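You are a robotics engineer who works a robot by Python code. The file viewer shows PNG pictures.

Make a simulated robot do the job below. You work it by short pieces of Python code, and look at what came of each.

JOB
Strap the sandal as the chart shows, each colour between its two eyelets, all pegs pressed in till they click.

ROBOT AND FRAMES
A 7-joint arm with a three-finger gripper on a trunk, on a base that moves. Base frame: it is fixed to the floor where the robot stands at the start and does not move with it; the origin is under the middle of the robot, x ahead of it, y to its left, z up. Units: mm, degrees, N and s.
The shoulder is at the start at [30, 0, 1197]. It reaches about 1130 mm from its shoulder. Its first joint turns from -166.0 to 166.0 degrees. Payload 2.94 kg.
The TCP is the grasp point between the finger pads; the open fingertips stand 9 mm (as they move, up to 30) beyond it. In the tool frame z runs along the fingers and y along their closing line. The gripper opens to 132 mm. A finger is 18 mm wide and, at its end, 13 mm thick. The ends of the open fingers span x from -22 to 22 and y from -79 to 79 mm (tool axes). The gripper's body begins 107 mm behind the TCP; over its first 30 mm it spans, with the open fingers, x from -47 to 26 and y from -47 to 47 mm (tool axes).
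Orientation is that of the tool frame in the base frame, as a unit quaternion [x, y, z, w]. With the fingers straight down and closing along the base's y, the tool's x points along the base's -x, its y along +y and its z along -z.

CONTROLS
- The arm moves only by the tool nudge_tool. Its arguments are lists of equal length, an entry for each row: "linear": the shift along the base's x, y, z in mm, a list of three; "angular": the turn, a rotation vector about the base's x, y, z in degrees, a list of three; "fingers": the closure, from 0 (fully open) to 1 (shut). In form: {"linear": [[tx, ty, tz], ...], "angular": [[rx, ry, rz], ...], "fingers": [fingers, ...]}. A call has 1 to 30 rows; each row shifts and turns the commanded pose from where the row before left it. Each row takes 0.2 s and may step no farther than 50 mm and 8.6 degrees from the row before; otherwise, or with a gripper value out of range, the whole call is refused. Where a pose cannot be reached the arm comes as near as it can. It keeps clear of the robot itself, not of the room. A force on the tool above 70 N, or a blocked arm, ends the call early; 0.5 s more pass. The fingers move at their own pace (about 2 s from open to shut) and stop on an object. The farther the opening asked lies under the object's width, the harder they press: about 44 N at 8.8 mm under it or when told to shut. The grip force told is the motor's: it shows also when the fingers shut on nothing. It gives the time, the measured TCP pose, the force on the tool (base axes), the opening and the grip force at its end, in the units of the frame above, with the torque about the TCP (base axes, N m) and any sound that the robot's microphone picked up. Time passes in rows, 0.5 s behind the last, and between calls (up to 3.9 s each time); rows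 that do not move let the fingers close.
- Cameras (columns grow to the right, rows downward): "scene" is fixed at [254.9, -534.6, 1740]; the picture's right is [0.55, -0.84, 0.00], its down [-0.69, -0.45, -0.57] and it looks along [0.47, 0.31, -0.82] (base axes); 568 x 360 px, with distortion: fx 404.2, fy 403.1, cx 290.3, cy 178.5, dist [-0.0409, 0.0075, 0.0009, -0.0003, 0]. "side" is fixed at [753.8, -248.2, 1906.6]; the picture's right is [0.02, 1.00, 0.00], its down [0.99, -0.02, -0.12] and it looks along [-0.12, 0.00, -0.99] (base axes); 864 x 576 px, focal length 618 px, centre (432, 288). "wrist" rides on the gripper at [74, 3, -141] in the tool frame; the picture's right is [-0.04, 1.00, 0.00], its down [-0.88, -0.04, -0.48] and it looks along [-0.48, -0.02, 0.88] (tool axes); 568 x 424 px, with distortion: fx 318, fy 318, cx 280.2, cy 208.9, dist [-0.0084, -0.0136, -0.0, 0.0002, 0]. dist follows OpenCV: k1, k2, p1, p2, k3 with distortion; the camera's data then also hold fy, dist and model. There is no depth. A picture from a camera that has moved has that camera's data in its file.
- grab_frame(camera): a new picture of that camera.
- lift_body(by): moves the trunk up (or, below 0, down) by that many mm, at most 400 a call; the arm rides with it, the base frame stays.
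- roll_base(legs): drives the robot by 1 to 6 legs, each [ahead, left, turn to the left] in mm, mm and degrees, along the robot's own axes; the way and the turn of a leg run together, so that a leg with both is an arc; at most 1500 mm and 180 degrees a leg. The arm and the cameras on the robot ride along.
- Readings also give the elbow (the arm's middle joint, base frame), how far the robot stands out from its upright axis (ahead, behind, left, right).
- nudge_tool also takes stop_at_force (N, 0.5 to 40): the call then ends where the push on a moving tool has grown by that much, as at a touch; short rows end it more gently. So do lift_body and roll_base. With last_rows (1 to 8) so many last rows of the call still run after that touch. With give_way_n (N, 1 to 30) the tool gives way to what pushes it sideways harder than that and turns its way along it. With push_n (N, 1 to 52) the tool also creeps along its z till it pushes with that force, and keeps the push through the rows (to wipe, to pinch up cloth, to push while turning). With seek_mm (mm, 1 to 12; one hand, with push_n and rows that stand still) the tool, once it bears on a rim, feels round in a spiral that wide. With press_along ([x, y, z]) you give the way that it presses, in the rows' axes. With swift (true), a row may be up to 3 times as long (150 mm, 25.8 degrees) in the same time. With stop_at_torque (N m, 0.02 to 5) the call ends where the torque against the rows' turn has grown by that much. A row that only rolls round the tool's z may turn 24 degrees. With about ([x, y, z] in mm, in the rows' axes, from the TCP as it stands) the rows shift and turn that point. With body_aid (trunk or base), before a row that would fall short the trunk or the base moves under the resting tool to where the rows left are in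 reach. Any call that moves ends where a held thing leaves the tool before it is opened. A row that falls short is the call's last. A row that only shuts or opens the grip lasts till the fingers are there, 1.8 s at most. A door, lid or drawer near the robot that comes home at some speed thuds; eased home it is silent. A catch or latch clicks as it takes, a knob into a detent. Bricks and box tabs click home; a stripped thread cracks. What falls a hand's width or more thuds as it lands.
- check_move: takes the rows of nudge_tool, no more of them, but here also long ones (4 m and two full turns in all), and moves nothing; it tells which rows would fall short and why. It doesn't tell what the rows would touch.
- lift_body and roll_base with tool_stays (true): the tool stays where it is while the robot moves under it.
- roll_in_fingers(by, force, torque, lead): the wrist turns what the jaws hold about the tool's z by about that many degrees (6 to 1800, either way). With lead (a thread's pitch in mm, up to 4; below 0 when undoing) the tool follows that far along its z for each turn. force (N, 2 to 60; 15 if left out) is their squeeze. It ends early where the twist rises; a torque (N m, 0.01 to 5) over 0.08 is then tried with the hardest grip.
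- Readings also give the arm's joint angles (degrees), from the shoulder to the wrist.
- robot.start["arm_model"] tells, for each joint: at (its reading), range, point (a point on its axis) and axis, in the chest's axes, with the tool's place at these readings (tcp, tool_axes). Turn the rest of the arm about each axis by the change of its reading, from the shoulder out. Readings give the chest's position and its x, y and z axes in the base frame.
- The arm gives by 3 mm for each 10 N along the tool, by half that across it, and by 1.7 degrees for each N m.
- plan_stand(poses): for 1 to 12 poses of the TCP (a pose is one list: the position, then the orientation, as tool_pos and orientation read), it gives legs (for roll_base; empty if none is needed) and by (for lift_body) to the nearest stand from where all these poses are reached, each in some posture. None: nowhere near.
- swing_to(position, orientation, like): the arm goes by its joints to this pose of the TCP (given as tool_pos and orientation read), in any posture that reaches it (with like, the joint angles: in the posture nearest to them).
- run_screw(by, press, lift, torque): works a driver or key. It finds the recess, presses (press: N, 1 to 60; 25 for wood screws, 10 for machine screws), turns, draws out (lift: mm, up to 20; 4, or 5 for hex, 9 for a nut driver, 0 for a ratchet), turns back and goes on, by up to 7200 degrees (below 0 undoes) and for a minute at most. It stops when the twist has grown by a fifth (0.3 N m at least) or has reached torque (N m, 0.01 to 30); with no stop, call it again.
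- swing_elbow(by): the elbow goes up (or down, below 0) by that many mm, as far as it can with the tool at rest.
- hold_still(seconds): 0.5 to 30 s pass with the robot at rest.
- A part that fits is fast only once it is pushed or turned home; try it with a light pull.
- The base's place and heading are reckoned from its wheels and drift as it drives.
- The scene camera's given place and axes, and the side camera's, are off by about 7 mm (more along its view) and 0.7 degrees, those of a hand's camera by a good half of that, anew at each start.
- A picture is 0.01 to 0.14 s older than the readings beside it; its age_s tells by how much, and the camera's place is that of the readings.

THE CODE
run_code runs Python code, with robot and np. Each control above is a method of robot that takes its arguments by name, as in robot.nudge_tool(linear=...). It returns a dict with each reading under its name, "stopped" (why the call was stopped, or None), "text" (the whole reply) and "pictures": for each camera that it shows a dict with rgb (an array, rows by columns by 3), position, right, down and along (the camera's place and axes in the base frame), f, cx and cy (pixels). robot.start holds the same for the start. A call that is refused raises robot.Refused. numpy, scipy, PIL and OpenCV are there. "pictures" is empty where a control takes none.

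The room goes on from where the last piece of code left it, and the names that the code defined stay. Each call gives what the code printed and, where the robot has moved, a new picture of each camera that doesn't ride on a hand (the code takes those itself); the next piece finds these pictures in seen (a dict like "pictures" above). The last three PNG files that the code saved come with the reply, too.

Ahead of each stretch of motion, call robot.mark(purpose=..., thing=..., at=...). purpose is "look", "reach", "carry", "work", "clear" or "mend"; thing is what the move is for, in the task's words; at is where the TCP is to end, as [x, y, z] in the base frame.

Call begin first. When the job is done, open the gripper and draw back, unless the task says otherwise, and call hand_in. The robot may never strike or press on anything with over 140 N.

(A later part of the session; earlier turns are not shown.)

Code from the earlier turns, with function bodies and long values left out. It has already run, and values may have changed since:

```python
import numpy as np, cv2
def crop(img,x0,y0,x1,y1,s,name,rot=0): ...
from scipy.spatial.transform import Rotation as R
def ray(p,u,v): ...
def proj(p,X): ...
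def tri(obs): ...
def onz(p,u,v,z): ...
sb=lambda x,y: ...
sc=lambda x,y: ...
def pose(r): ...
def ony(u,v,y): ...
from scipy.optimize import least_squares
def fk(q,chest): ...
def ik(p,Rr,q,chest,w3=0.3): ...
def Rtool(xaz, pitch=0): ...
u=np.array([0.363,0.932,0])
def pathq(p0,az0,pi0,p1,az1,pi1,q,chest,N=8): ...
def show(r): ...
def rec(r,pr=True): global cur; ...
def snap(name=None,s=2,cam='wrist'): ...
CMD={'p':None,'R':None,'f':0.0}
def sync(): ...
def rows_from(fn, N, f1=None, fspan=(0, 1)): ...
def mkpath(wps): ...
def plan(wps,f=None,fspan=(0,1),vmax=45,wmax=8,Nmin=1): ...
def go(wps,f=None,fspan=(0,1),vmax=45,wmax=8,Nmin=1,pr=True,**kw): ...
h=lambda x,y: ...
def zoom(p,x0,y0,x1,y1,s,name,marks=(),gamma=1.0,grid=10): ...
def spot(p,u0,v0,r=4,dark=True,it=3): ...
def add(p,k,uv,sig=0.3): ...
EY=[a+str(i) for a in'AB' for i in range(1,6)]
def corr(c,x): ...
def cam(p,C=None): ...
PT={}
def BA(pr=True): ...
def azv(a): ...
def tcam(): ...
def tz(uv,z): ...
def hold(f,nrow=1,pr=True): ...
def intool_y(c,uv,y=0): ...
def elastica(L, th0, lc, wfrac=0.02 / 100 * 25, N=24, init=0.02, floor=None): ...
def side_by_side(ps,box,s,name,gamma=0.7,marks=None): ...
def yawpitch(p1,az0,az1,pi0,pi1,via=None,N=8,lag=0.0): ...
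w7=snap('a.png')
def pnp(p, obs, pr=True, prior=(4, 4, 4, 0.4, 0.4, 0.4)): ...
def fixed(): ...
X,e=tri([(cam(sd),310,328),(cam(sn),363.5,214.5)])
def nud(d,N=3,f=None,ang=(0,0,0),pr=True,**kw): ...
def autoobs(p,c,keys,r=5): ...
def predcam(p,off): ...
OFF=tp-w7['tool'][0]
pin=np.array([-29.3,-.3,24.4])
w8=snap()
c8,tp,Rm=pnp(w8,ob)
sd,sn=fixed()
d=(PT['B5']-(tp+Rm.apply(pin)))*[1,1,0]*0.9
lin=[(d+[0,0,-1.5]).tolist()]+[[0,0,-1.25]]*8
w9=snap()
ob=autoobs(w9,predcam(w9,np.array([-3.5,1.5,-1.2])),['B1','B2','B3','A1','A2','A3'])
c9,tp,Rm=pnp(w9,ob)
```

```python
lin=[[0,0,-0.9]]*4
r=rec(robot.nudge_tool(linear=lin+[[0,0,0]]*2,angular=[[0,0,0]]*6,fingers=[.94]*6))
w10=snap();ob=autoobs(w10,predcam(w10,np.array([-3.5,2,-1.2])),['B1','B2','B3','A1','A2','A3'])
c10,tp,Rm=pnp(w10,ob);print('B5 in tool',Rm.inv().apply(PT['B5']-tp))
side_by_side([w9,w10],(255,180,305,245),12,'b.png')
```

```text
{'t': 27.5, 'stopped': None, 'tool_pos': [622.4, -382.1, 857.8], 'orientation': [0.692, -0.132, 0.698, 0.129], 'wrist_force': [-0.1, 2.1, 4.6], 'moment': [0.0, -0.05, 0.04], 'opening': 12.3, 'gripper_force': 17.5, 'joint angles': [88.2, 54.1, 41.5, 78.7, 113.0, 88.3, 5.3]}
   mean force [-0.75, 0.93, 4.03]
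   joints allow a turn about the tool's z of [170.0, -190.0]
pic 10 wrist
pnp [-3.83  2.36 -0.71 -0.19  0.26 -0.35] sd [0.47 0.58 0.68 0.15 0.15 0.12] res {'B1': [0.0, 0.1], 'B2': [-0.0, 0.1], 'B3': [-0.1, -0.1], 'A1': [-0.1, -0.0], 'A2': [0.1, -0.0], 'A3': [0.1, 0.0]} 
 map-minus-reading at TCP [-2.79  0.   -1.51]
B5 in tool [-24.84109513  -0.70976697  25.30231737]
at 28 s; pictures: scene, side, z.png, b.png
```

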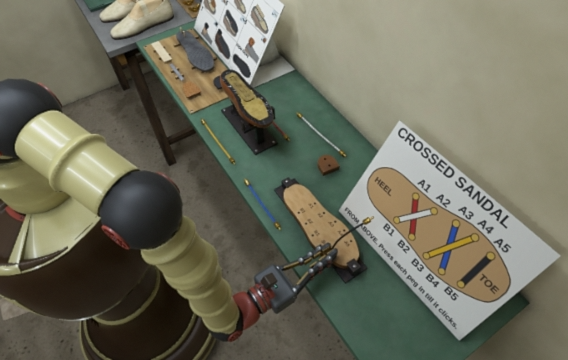

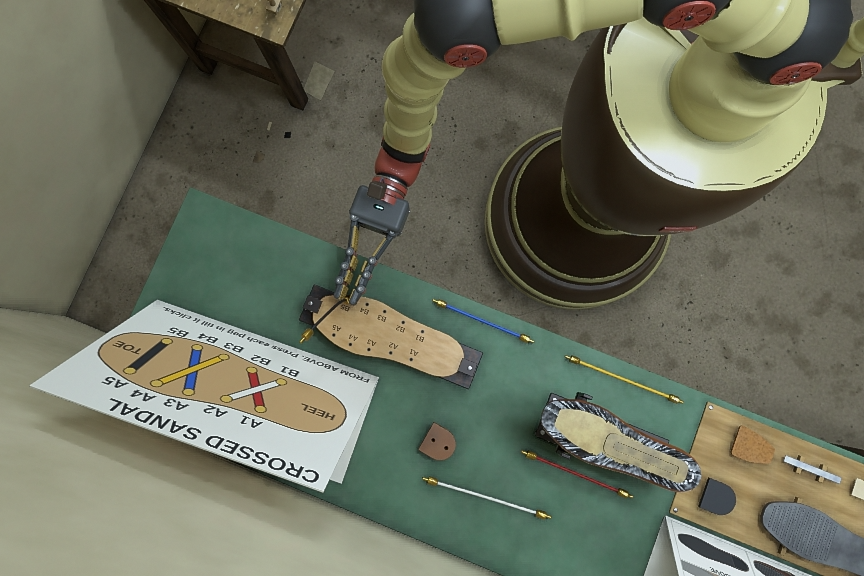

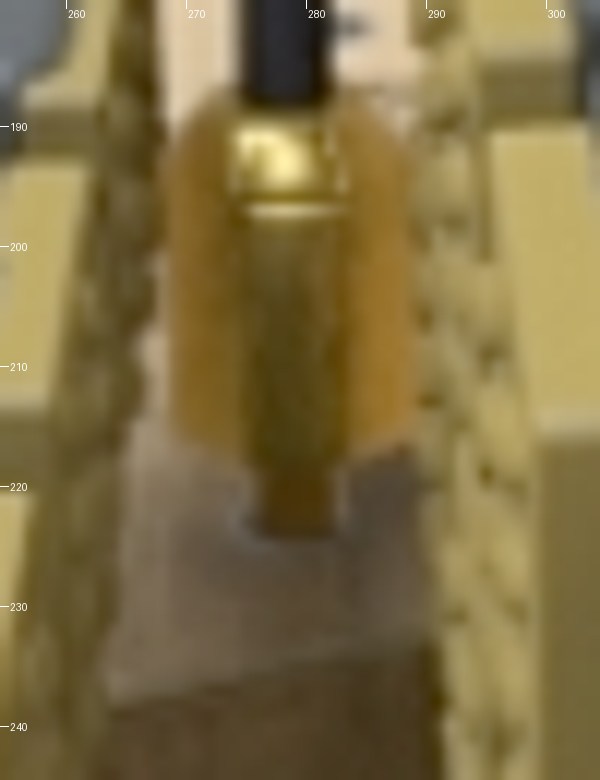

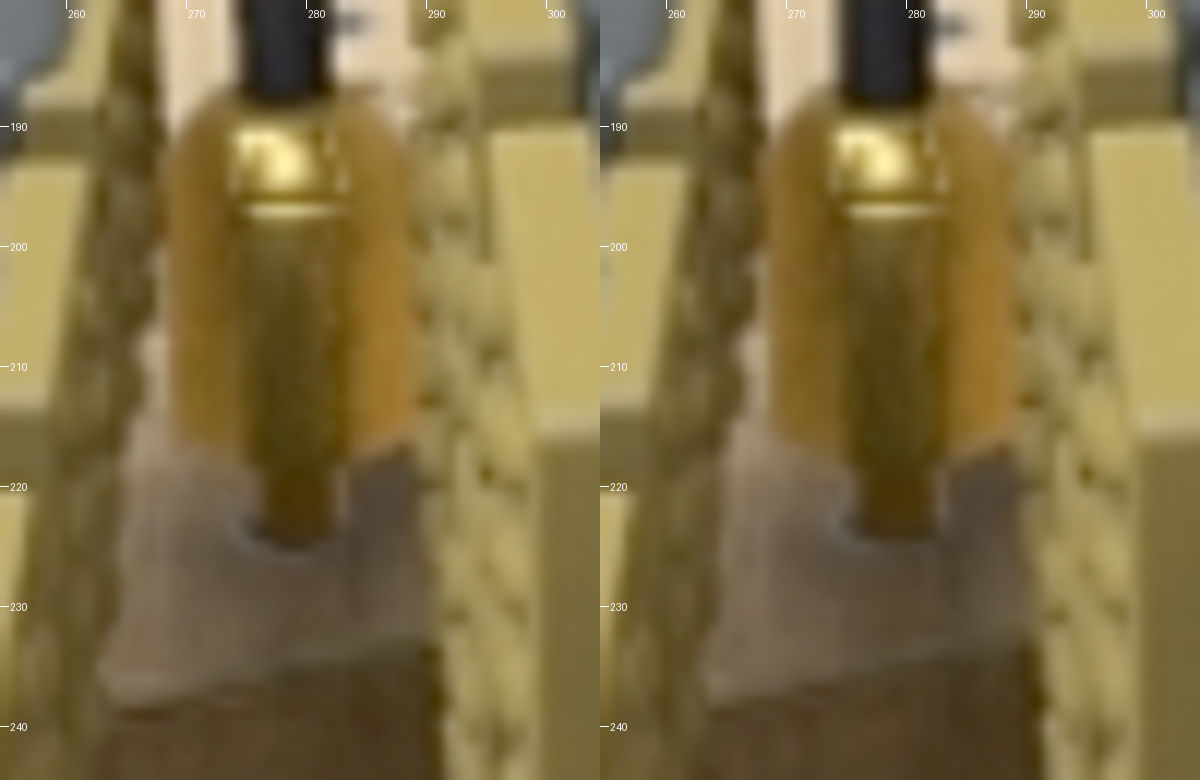

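```python
lin=[[0,0,-1.2]]*8
r=rec(robot.nudge_tool(linear=lin+[[0,0,0]]*2,angular=[[0,0,0]]*10,fingers=[.94]*10,stop_at_force=14))
w11=snap();ob=autoobs(w11,predcam(w11,np.array([-3.5,2,-1.2])),['B1','B2','B3','A1','A2','A3'])
c11,tp,Rm=pnp(w11,ob);print('B5 in tool',Rm.inv().apply(PT['B5']-tp))
side_by_side([w10,w11],(255,180,305,245),12,'b.png')
```

```text
{'t': 30.2, 'stopped': "stopped in row 9: the force on the tool changed by as much as was asked; the commanded pose now lies on the row's line, as far along as the tool got", 'tool_pos': [622.4, -384.4, 854.0], 'orientation': [0.687, -0.128, 0.704, 0.128], 'wrist_force': [-1.2, 3.6, 3.7], 'moment': [0.03, -0.05, 0.02], 'opening': 12.3, 'gripper_force': 18.2, 'joint angles': [88.2, 55.4, 41.4, 77.5, 112.7, 89.2, 5.4]}
   joints allow a turn about the tool's z of [170.0, -190.0]
   stopped in row 9 the force on the tool changed by as much as was asked; the commanded pose now lies on the row's line, as far along as the tool got
pic 11 wrist
pnp [-2.76  0.86 -1.32 -0.17  0.16 -0.38] sd [0.47 0.56 0.65 0.14 0.14 0.12] res {'B1': [-0.0, 0.0], 'B2': [0.1, -0.0], 'B3': [-0.1, -0.0], 'A1': [0.1, 0.0], 'A2': [-0.0, -0.0], 'A3': [0.1, -0.0]} 
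 map-minus-reading at TCP [-2.01  1.49 -1.09]
B5 in tool [-21.84389561  -1.08105683  23.94407933]
at 30 s; pictures: scene, side, z.png, b.png
```

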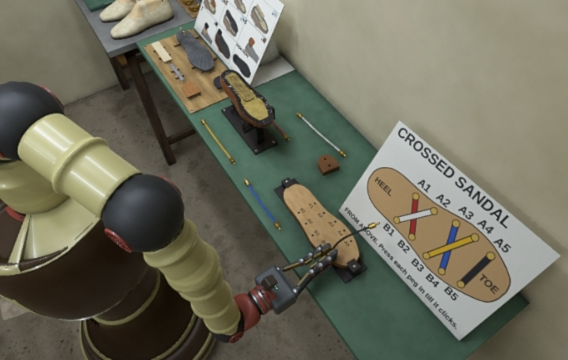

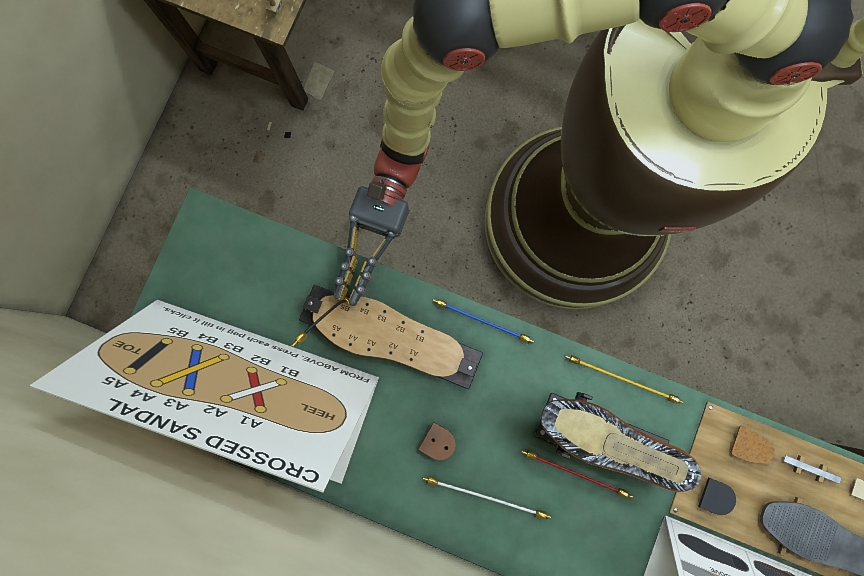

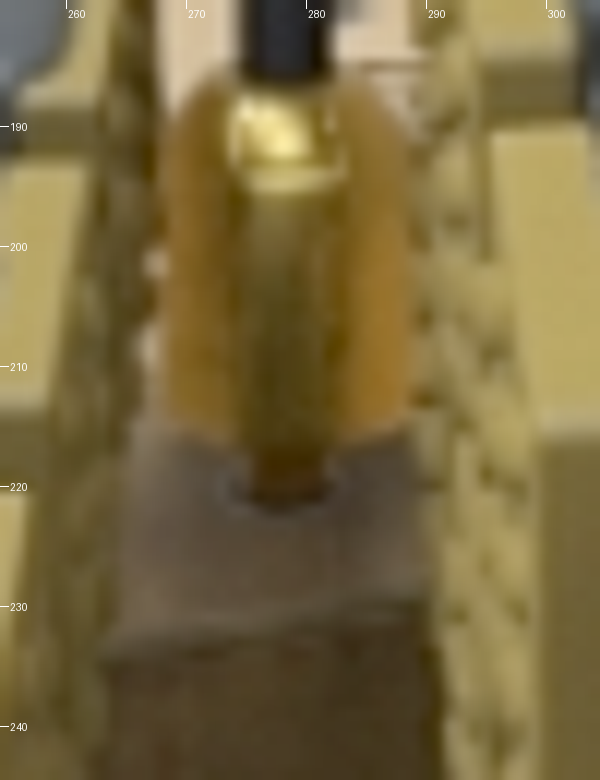

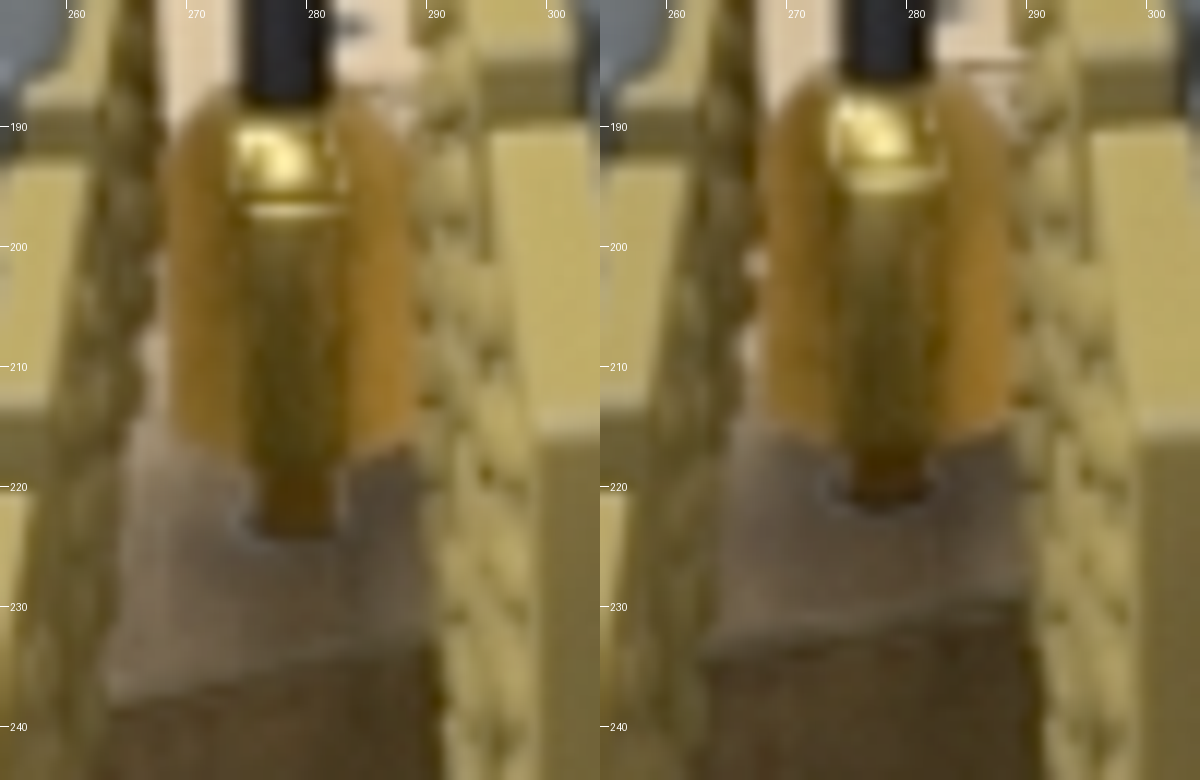

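```python
fw=azv(-21)
robot.mark(purpose='reach',thing='black strap, top of the peg in B5',at=(pose(cur)[0]+[0,0,22]+4*fw).tolist())
lin=[[0,0,0],[0,0,5],(2*fw+[0,0,10]).tolist(),(2*fw+[0,0,8]).tolist()]
r=rec(robot.nudge_tool(linear=lin,angular=[[0,0,0]]*4,fingers=[.865]*4));CMD['f']=.865
w12=snap();ob=autoobs(w12,predcam(w12,np.array([-3.5,2,-1.2])),['B1','B2','B3','A1','A2','A3'])
c12,tp,Rm=pnp(w12,ob);print('B5 in tool',Rm.inv().apply(PT['B5']-tp))
zoom(w12,230,130,330,270,7,'b.png',proj(c12,[PT['B5']+[0,0,k] for k in(0,4,18,21)]),0.8)
s_=snap(cam='scene');zoom(s_,300,195,395,275,10,'a.png')
```

```text
{'t': 32.6, 'stopped': None, 'tool_pos': [627.7, -386.2, 877.0], 'orientation': [0.689, -0.129, 0.702, 0.128], 'wrist_force': [-0.7, 1.0, -0.3], 'moment': [0.01, 0.02, -0.01], 'opening': 17.7, 'gripper_force': 0.0, 'joint angles': [87.7, 52.0, 41.5, 80.0, 113.3, 88.6, 6.0]}
   joints allow a turn about the tool's z of [170.0, -190.0]
pic 12 wrist
pnp [-2.72  2.95 -1.94 -0.11  0.16 -0.35] sd [0.48 0.62 0.74 0.15 0.16 0.12] res {'B1': [0.1, -0.0], 'B2': [0.0, -0.0], 'B3': [-0.2, 0.0], 'A1': [-0.1, 0.1], 'A2': [-0.0, 0.0], 'A3': [0.2, -0.1]} 
 map-minus-reading at TCP [-2.62  1.35 -1.84]
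B5 in tool [-43.89886154  -1.17918455  18.57225089]
pic 13 scene
at 33 s; pictures: scene, side, b.png, a.png
```

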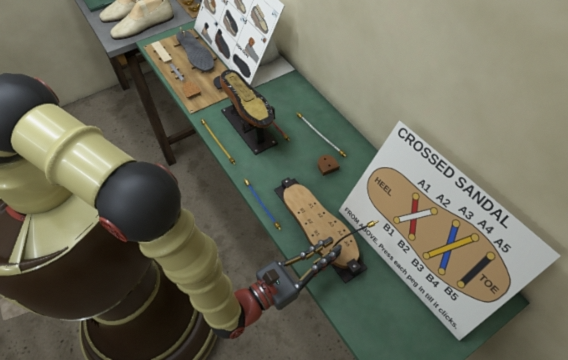

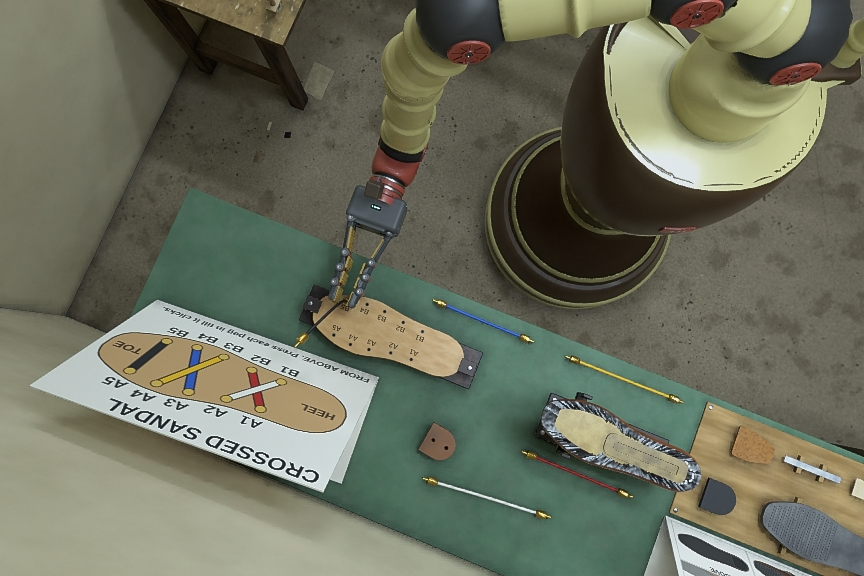

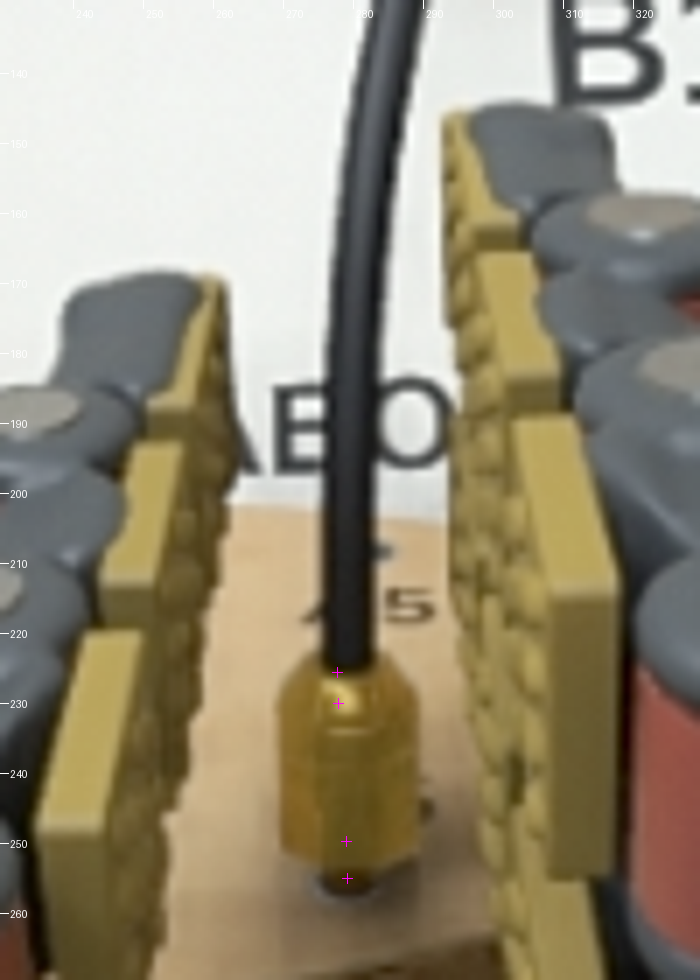

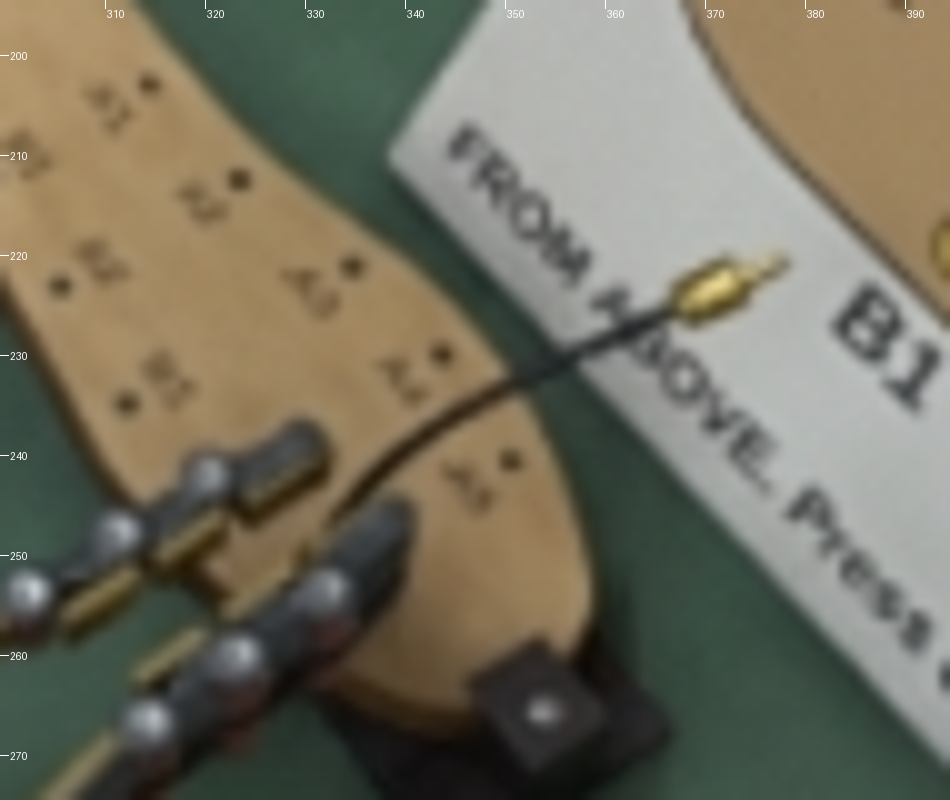

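```python
robot.mark(purpose='work',thing='black strap, press peg home in B5',at=(pose(cur)[0]+[0,0,-6]).tolist())
r=rec(robot.nudge_tool(linear=[(0.6*u+[0,0,0.5]).tolist(),[0,0,0]],angular=[[0,0,0]]*2,fingers=[.956]*2));CMD['f']=.956
r=rec(robot.nudge_tool(linear=[[0,0,0]]*2,angular=[[0,0,0]]*2,fingers=[.956]*2,push_n=22,press_along=[0,0,-1]));print(r['text'])
w13=snap();ob=autoobs(w13,predcam(w13,np.array([-3.5,2,-1.2])),['B1','B2','B3','A1','A2','A3'])
c13,tp,Rm=pnp(w13,ob);print('B5 in tool',Rm.inv().apply(PT['B5']-tp))
zoom(w13,230,130,330,270,7,'b.png',proj(c13,[PT['B5']+[0,0,k] for k in(0,14,17)]),0.7)
s_=snap(cam='scene');zoom(s_,300,195,395,275,10,'a.png')
```

```text
{'t': 33.7, 'stopped': None, 'tool_pos': [626.7, -386.0, 876.9], 'orientation': [0.689, -0.129, 0.702, 0.128], 'wrist_force': [-0.7, -0.4, 0.1], 'moment': [0.0, -0.02, 0.0], 'opening': 5.2, 'gripper_force': 0.4, 'joint angles': [87.7, 51.9, 41.5, 80.1, 113.2, 88.6, 6.0]}
   joints allow a turn about the tool's z of [170.0, -190.0]
{'t': 34.9, 'stopped': None, 'tool_pos': [627.1, -387.9, 873.9], 'orientation': [0.685, -0.126, 0.705, 0.131], 'wrist_force': [-2.4, -0.5, 16.4], 'moment': [-0.18, -0.26, 0.04], 'opening': 5.2, 'gripper_force': 0.4, 'joint angles': [87.7, 53.2, 41.3, 78.8, 113.3, 89.2, 5.9]}
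   mean force [-0.77, -0.36, 9.7]
   joints allow a turn about the tool's z of [170.0, -190.0]
t: 34.9
tool_pos: [627.1, -387.9, 873.9]
orientation: [0.685, -0.126, 0.705, 0.131]
wrist_force: [-2.4, -0.5, 16.4]
mean force: [-0.77, -0.36, 9.7]
moment: [-0.18, -0.26, 0.04]
opening: 5.2
gripper_force: 0.4
joint angles: [87.7, 53.2, 41.3, 78.8, 113.3, 89.2, 5.9]
elbow: [373.5, -200.8, 1271.0]
joints allow a turn about the tool's z of: [170.0, -190.0]
trunk travel left (down, up): [-261.0, 279.0]
robot x, y, heading: [326.2, 199.3, -0.1]
stands out: [331.0, 296.0, 281.0, 609.0]
chest position: [326.6, 194.1, 1196.9]
chest axes: [[1.0, 0.0008, 0.0001], [-0.0008, 1.0, 0.0025], [-0.0001, -0.0025, 1.0]]
pic 14 wrist
pnp [-3.02  2.58 -0.81 -0.13  0.15 -0.4 ] sd [0.46 0.59 0.7  0.15 0.15 0.12] res {'B1': [-0.0, 0.0], 'B2': [-0.0, 0.0], 'B3': [-0.1, -0.0], 'A1': [0.1, -0.0], 'A2': [0.0, -0.0], 'A3': [0.0, -0.0]} 
 map-minus-reading at TCP [-3.04  2.19 -3.69]
B5 in tool [-39.17022395  -2.49395272  18.86026605]
pic 15 scene
at 37 s; pictures: scene, side, b.png, a.png
```

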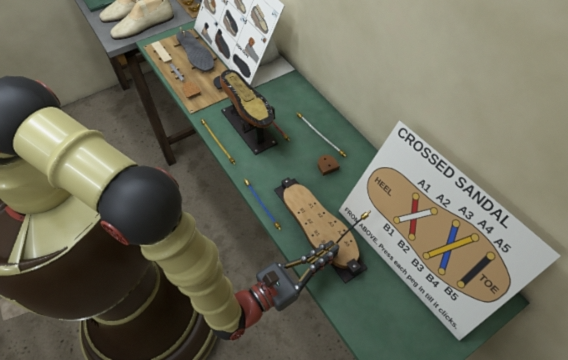

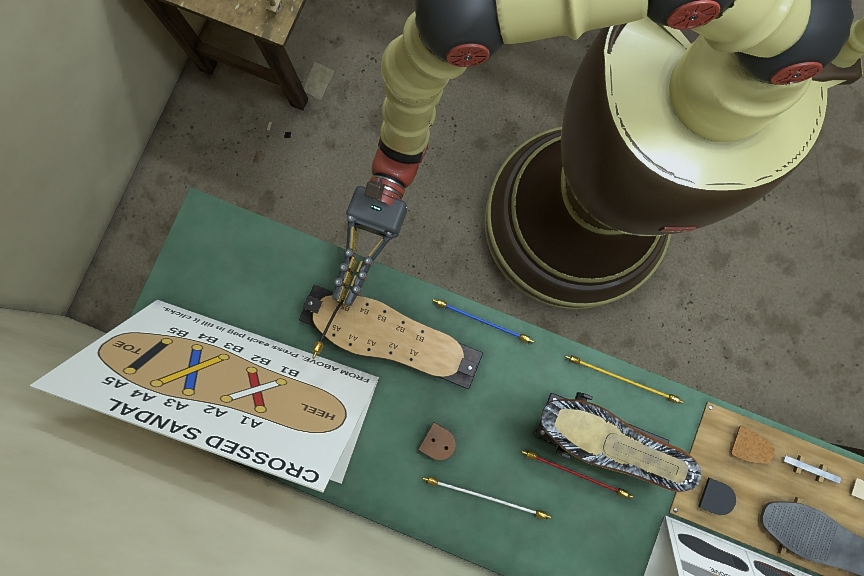

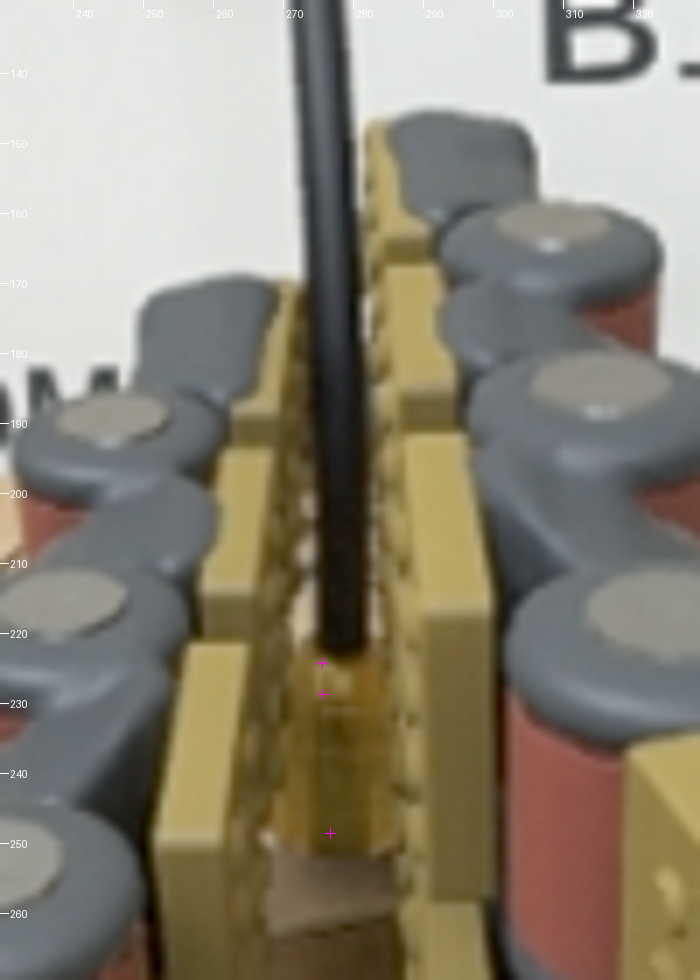

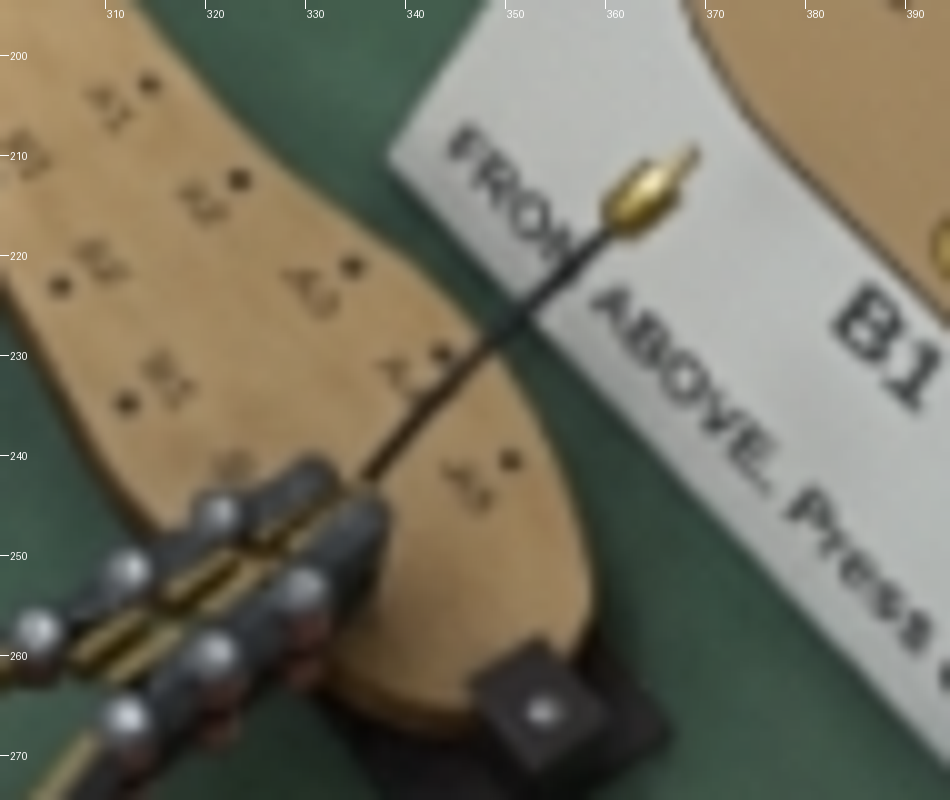

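```python
r=rec(robot.nudge_tool(linear=[[0,0,0]]*4,angular=[[0,0,0]]*4,fingers=[.956]*4,push_n=30,press_along=[0,0,-1]));print(r['text'])
w14=snap();ob=autoobs(w14,predcam(w14,np.array([-3,2.5,-1.2])),['B1','B2','B3','A1','A2','A3'])
c14,tp,Rm=pnp(w14,ob);print('B5 in tool',Rm.inv().apply(PT['B5']-tp))
zoom(w14,230,130,330,270,7,'b.png',proj(c14,[PT['B5']+[0,0,k] for k in(0,14,17)]+[PT['B5']-6*fw]),0.7)
```

```text
{'t': 38.0, 'stopped': None, 'tool_pos': [625.7, -387.4, 870.3], 'orientation': [0.68, -0.123, 0.711, 0.131], 'wrist_force': [-1.0, 4.5, 30.0], 'moment': [-0.17, -0.47, 0.08], 'opening': 5.2, 'gripper_force': 1.1, 'joint angles': [87.8, 54.5, 41.1, 77.6, 113.1, 89.9, 5.9]}
   mean force [-1.07, 2.57, 23.93]
   joints allow a turn about the tool's z of [170.0, -190.0]
t: 38.0
tool_pos: [625.7, -387.4, 870.3]
orientation: [0.68, -0.123, 0.711, 0.131]
wrist_force: [-1.0, 4.5, 30.0]
mean force: [-1.07, 2.57, 23.93]
moment: [-0.17, -0.47, 0.08]
opening: 5.2
gripper_force: 1.1
joint angles: [87.8, 54.5, 41.1, 77.6, 113.1, 89.9, 5.9]
elbow: [372.7, -204.1, 1263.0]
joints allow a turn about the tool's z of: [170.0, -190.0]
trunk travel left (down, up): [-261.0, 279.0]
robot x, y, heading: [326.2, 199.4, -0.0]
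stands out: [330.0, 296.0, 285.0, 608.0]
chest position: [326.4, 197.5, 1196.8]
chest axes: [[1.0, 0.001, 0.0008], [-0.001, 1.0, 0.0003], [-0.0008, -0.0003, 1.0]]
pic 16 wrist
pnp [-3.1   3.01 -2.04 -0.08  0.22 -0.37] sd [0.47 0.58 0.7  0.15 0.15 0.12] res {'B1': [0.0, 0.0], 'B2': [-0.0, 0.0], 'B3': [-0.1, -0.0], 'A1': [-0.0, 0.0], 'A2': [0.1, -0.1], 'A3': [0.1, 0.0]} 
 map-minus-reading at TCP [-2.57  1.6  -1.83]
B5 in tool [-37.76362144  -2.94121514  19.14543954]
at 39 s; pictures: scene, side, b.png
```

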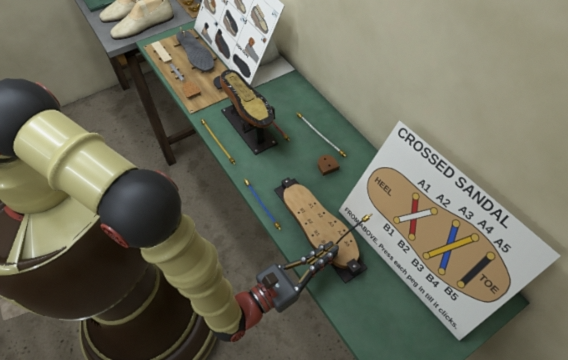

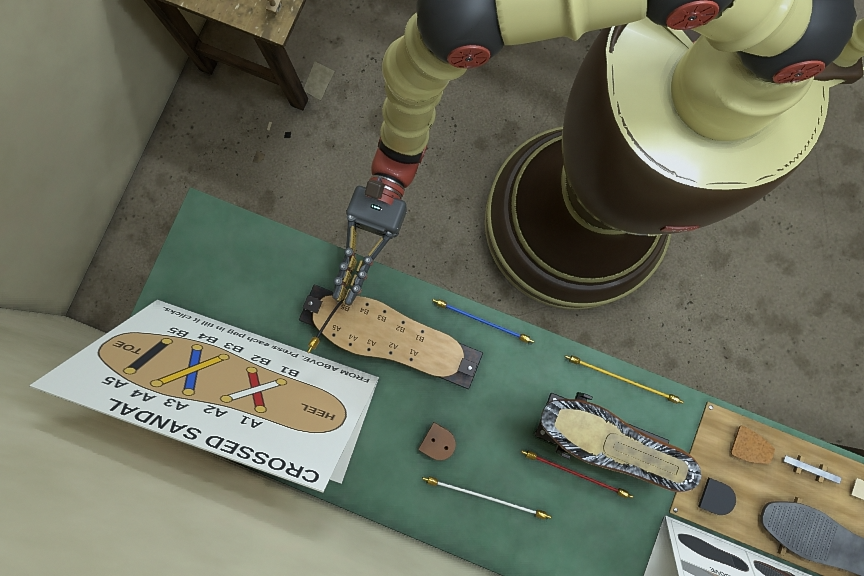

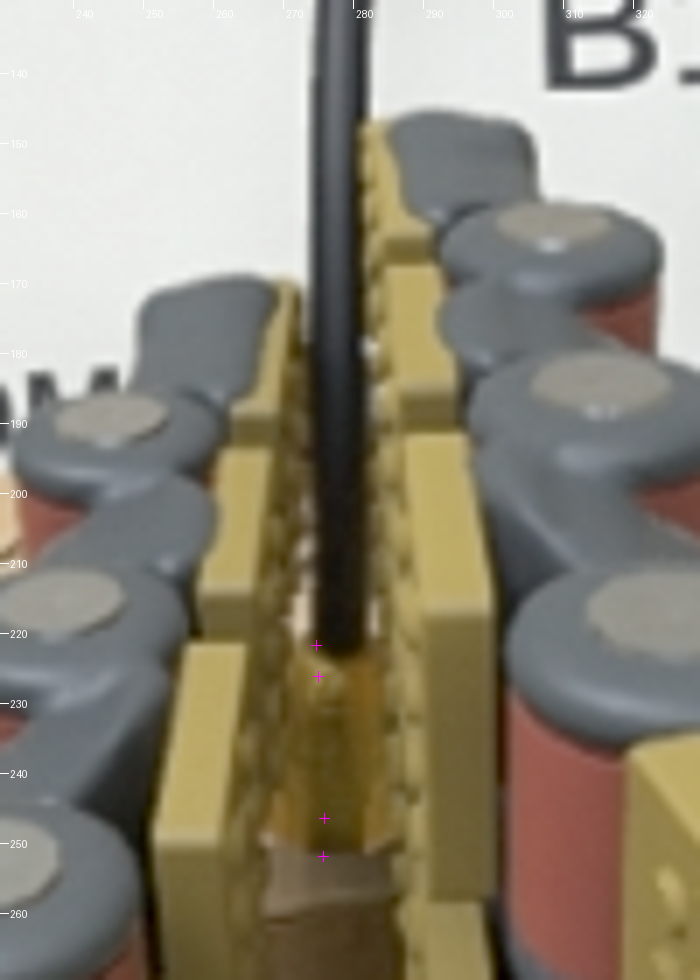

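```python
lin=[(1.1*u).tolist()]*3+[[0,0,0]]*2
r=rec(robot.nudge_tool(linear=lin,angular=[[0,0,0]]*5,fingers=[.956]*5,push_n=30,press_along=[0,0,-1]));print(r['text'])
w15=snap();ob=autoobs(w15,predcam(w15,np.array([-3,2.5,-1.2])),['B1','B2','B3','A1','A2','A3'])
c15,tp,Rm=pnp(w15,ob);print('B5 in tool',Rm.inv().apply(PT['B5']-tp))
zoom(w15,230,130,330,270,7,'b.png',proj(c15,[PT['B5']+[0,0,k] for k in(0,14,17)]+[PT['B5']-6*fw]),0.7)
```

```text
{'t': 39.8, 'stopped': None, 'tool_pos': [626.0, -387.0, 870.7], 'orientation': [0.679, -0.124, 0.711, 0.134], 'wrist_force': [-2.6, 2.4, 29.5], 'moment': [-0.23, -0.48, 0.05], 'opening': 5.2, 'gripper_force': 0.6, 'joint angles': [87.7, 54.4, 41.3, 77.8, 113.4, 90.0, 5.6]}
   mean force [-2.87, 1.61, 29.98]
   joints allow a turn about the tool's z of [170.0, -190.0]
t: 39.8
tool_pos: [626.0, -387.0, 870.7]
orientation: [0.679, -0.124, 0.711, 0.134]
wrist_force: [-2.6, 2.4, 29.5]
mean force: [-2.87, 1.61, 29.98]
moment: [-0.23, -0.48, 0.05]
opening: 5.2
gripper_force: 0.6
joint angles: [87.7, 54.4, 41.3, 77.8, 113.4, 90.0, 5.6]
elbow: [372.2, -201.9, 1265.0]
joints allow a turn about the tool's z of: [170.0, -190.0]
trunk travel left (down, up): [-261.0, 279.0]
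robot x, y, heading: [326.2, 199.3, -0.1]
stands out: [330.0, 296.0, 284.0, 608.0]
chest position: [324.8, 196.2, 1194.6]
chest axes: [[1.0, 0.0008, 0.001], [-0.0008, 1.0, 0.0007], [-0.001, -0.0007, 1.0]]
pic 17 wrist
pnp [-2.83  1.9  -2.53 -0.36  0.04 -0.23] sd [0.53 0.62 0.73 0.19 0.16 0.12] res {'B1': [-0.1, -0.2], 'B2': [-0.0, 0.0], 'B3': [0.0, 0.2], 'A1': [0.1, 0.1], 'A2': [0.2, 0.3], 'A3': [-0.2, -0.6]} 
 map-minus-reading at TCP [-2.35  2.18 -2.08]
B5 in tool [-37.98016702  -2.1070789   18.82454848]
at 40 s; pictures: scene, side, b.png
```

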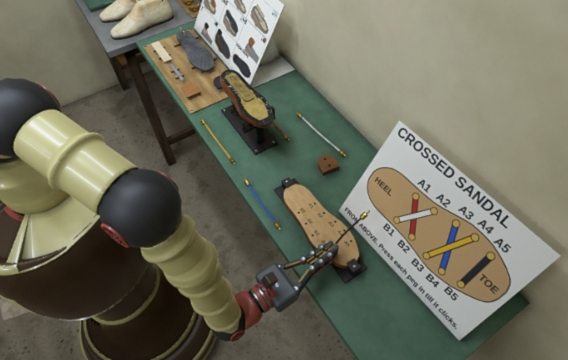

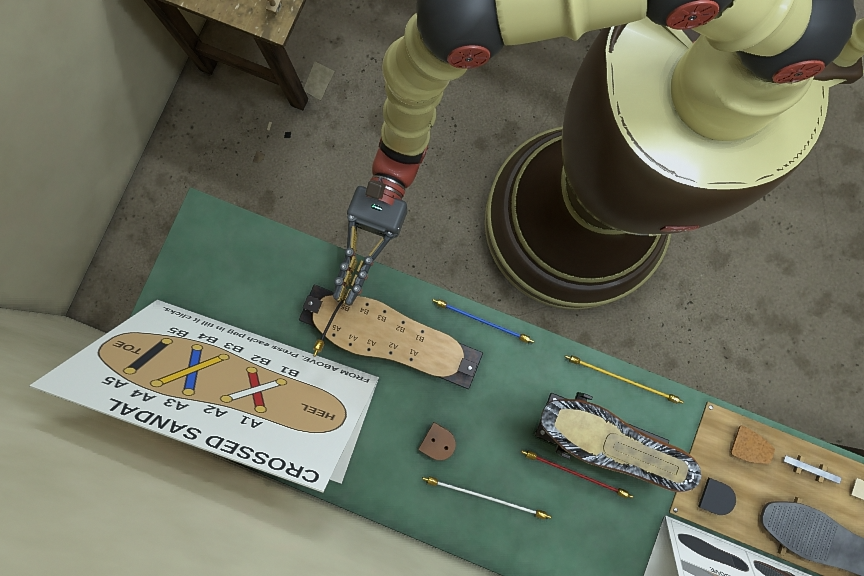

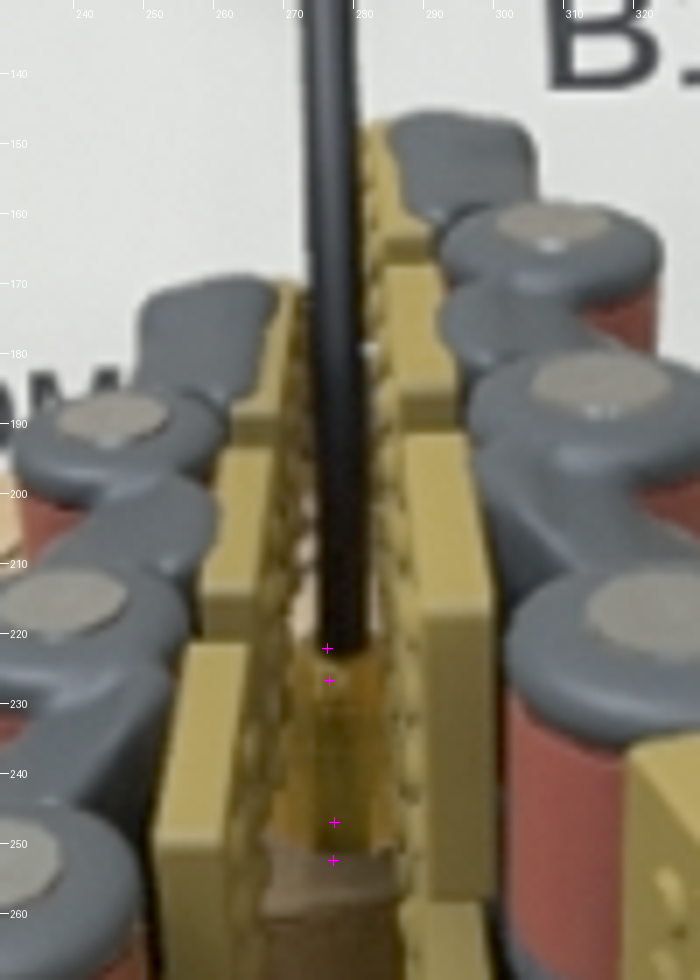

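```python
lin=[(0.8*u).tolist()]*3+[[0,0,0]]*1
r=rec(robot.nudge_tool(linear=lin,angular=[[0,0,0]]*4,fingers=[.956]*4,push_n=42,press_along=[0,0,-1]));print(r['text'])
w16=snap();ob=autoobs(w16,predcam(w16,np.array([-3,2.5,-1.2])),['B1','B2','B3','A1','A2'])
c16,tp,Rm=pnp(w16,ob);print('B5 in tool',Rm.inv().apply(PT['B5']-tp))
side_by_side([w13,w14,w15,w16],(264,215,294,265),11,'b.png',0.6)
```

```text
{'t': 41.2, 'stopped': None, 'tool_pos': [625.3, -384.9, 868.4], 'orientation': [0.675, -0.119, 0.715, 0.138], 'wrist_force': [-4.4, 1.6, 43.0], 'moment': [-0.37, -0.66, 0.02], 'opening': 5.2, 'gripper_force': 0.1, 'joint angles': [87.5, 55.0, 41.4, 77.2, 113.7, 90.8, 4.8]}
   joints allow a turn about the tool's z of [170.0, -190.0]
t: 41.2
tool_pos: [625.3, -384.9, 868.4]
orientation: [0.675, -0.119, 0.715, 0.138]
wrist_force: [-4.4, 1.6, 43.0]
moment: [-0.37, -0.66, 0.02]
opening: 5.2
gripper_force: 0.1
joint angles: [87.5, 55.0, 41.4, 77.2, 113.7, 90.8, 4.8]
elbow: [372.6, -203.0, 1258.7]
joints allow a turn about the tool's z of: [170.0, -190.0]
trunk travel left (down, up): [-261.0, 279.0]
robot x, y, heading: [326.2, 199.3, -0.1]
stands out: [330.0, 296.0, 286.0, 607.0]
chest position: [323.7, 197.4, 1195.9]
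chest axes: [[1.0, 0.0008, 0.002], [-0.0008, 1.0, -0.0004], [-0.002, 0.0004, 1.0]]
pic 18 wrist
pnp [-3.33  2.4  -1.53 -0.12  0.21 -0.34] sd [0.62 0.64 0.78 0.19 0.16 0.13] res {'B1': [-0.1, 0.1], 'B2': [0.0, -0.0], 'B3': [-0.1, -0.0], 'A1': [0.0, -0.0], 'A2': [0.1, -0.0]} 
 map-minus-reading at TCP [-1.67  1.15 -0.58]
B5 in tool [-37.39409776  -1.44003127  18.90367038]
at 41 s; pictures: scene, side, z.png, b.png
```

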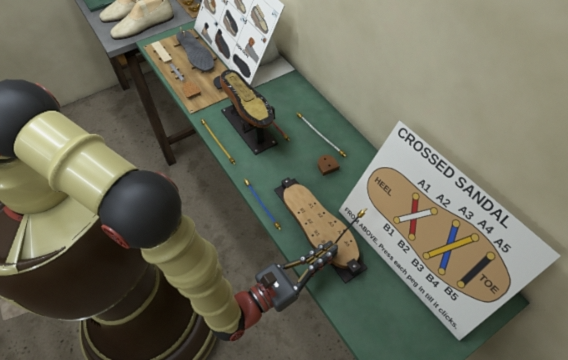

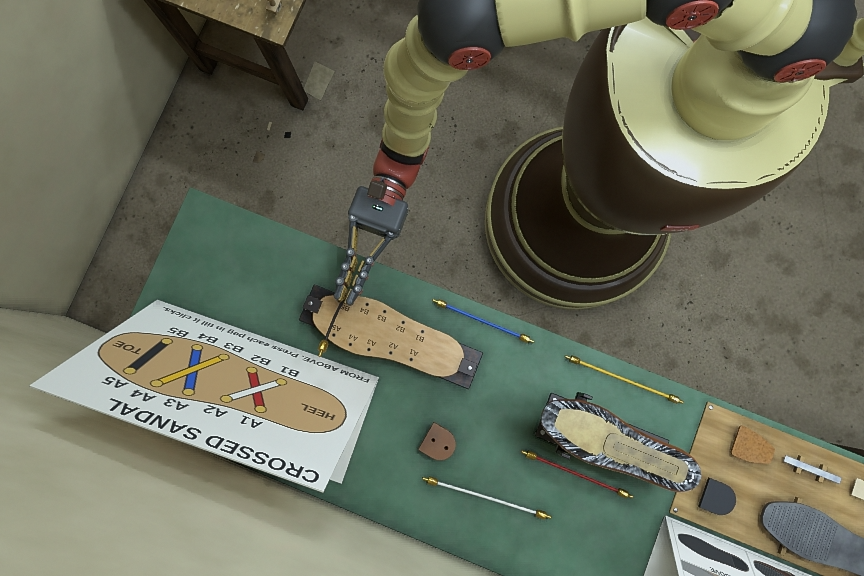

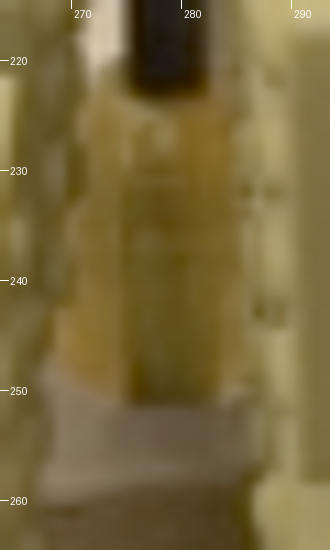

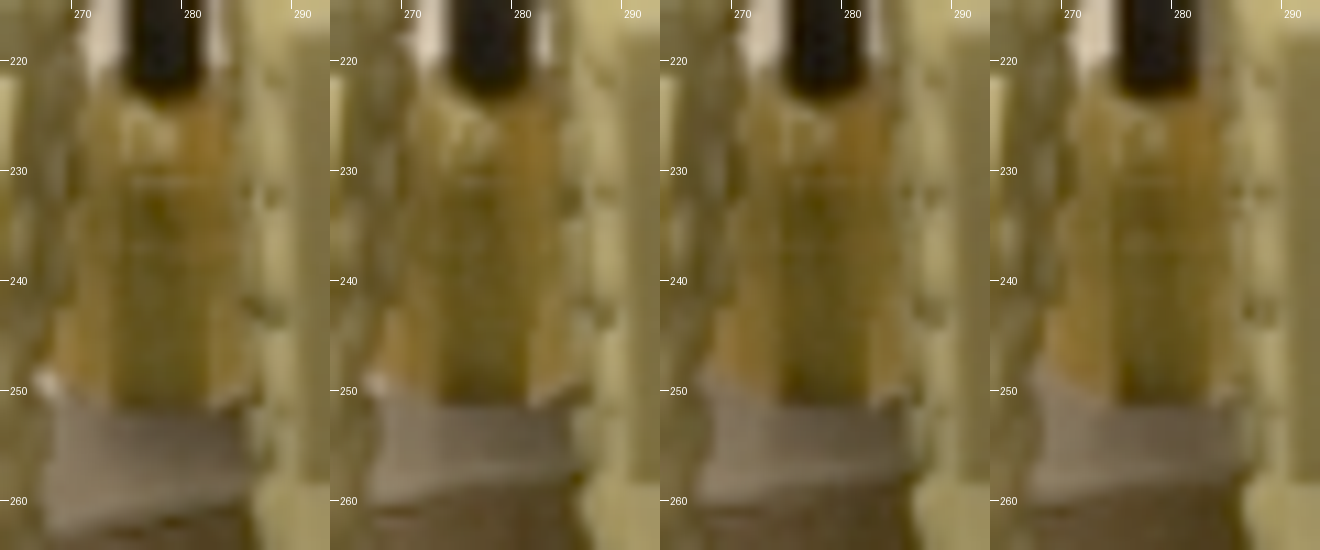

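```python
robot.mark(purpose='work',thing='black strap, light pull on the peg in B5',at=(pose(cur)[0]+[0,0,3]).tolist())
r=rec(robot.nudge_tool(linear=[[0,0,5]]*3+[[0,0,0]],angular=[[0,0,0]]*4,fingers=[.956,.956,1,1]));CMD['f']=1
w17=snap()
r=rec(robot.nudge_tool(linear=[[0,0,1.5]]*8,angular=[[0,0,0]]*8,fingers=[1]*8,stop_at_force=float(np.clip(r['wrist_force'][2]+8,3,30))));print(r['text'])
w18=snap()
for w_ in(w17,w18):
    ob=autoobs(w_,predcam(w_,np.array([-3,2.5,-1.2])),['B1','B2','B3','A1','A2'])
    c_,tp,Rm=pnp(w_,ob);print('B5 in tool',Rm.inv().apply(PT['B5']-tp),proj(c_,PT['B5']-6*fw))
side_by_side([w16,w17,w18],(264,215,294,265),11,'b.png',0.6)
```

```text
{'t': 42.7, 'stopped': None, 'tool_pos': [626.8, -383.3, 870.2], 'orientation': [0.686, -0.127, 0.703, 0.137], 'wrist_force': [-4.8, -4.4, 7.0], 'moment': [-0.19, -0.02, -0.11], 'opening': 4.2, 'gripper_force': 38.7, 'joint angles': [87.4, 52.8, 41.9, 79.5, 114.0, 89.3, 4.5]}
   joints allow a turn about the tool's z of [170.0, -190.0]
pic 19 wrist
{'t': 45.6, 'stopped': None, 'tool_pos': [629.2, -381.3, 875.2], 'orientation': [0.692, -0.129, 0.698, 0.132], 'wrist_force': [-2.1, -3.4, -11.1], 'moment': [-0.03, 0.26, -0.09], 'opening': 4.2, 'gripper_force': 43.8, 'joint angles': [87.5, 51.0, 42.2, 81.1, 113.8, 88.4, 4.8]}
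   joints allow a turn about the tool's z of [170.0, -190.0]
t: 45.6
tool_pos: [629.2, -381.3, 875.2]
orientation: [0.692, -0.129, 0.698, 0.132]
wrist_force: [-2.1, -3.4, -11.1]
moment: [-0.03, 0.26, -0.09]
opening: 4.2
gripper_force: 43.8
joint angles: [87.5, 51.0, 42.2, 81.1, 113.8, 88.4, 4.8]
elbow: [372.6, -198.5, 1285.6]
joints allow a turn about the tool's z of: [170.0, -190.0]
trunk travel left (down, up): [-261.0, 279.0]
robot x, y, heading: [326.2, 199.3, -0.0]
stands out: [333.0, 296.0, 275.0, 603.0]
chest position: [328.7, 189.8, 1195.4]
chest axes: [[1.0, 0.0009, -0.0015], [-0.0009, 1.0, 0.0058], [0.0015, -0.0058, 1.0]]
pic 20 wrist
pnp [-2.91  1.28 -1.89 -0.24  0.2  -0.3 ] sd [0.59 0.66 0.8  0.2  0.17 0.13] res {'B1': [-0.0, 0.1], 'B2': [0.0, 0.0], 'B3': [-0.1, -0.0], 'A1': [0.1, -0.0], 'A2': [0.1, -0.0]} 
 map-minus-reading at TCP [-1.73  0.57 -0.62]
B5 in tool [-38.49987331   0.05018488  19.13119851] [[280.98965418 252.89225762]]
pnp [-3.52  2.43 -2.6  -0.15  0.05 -0.23] sd [0.59 0.68 0.83 0.2  0.17 0.13] res {'B1': [0.0, 0.1], 'B2': [-0.0, 0.1], 'B3': [-0.0, -0.0], 'A1': [0.0, -0.1], 'A2': [0.1, -0.0]} 
 map-minus-reading at TCP [-2.69  1.07 -1.57]
B5 in tool [-42.20980084   3.24699043  19.37621384] [[286.55261837 257.67780969]]
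at 46 s; pictures: scene, side, z.png, b.png
```

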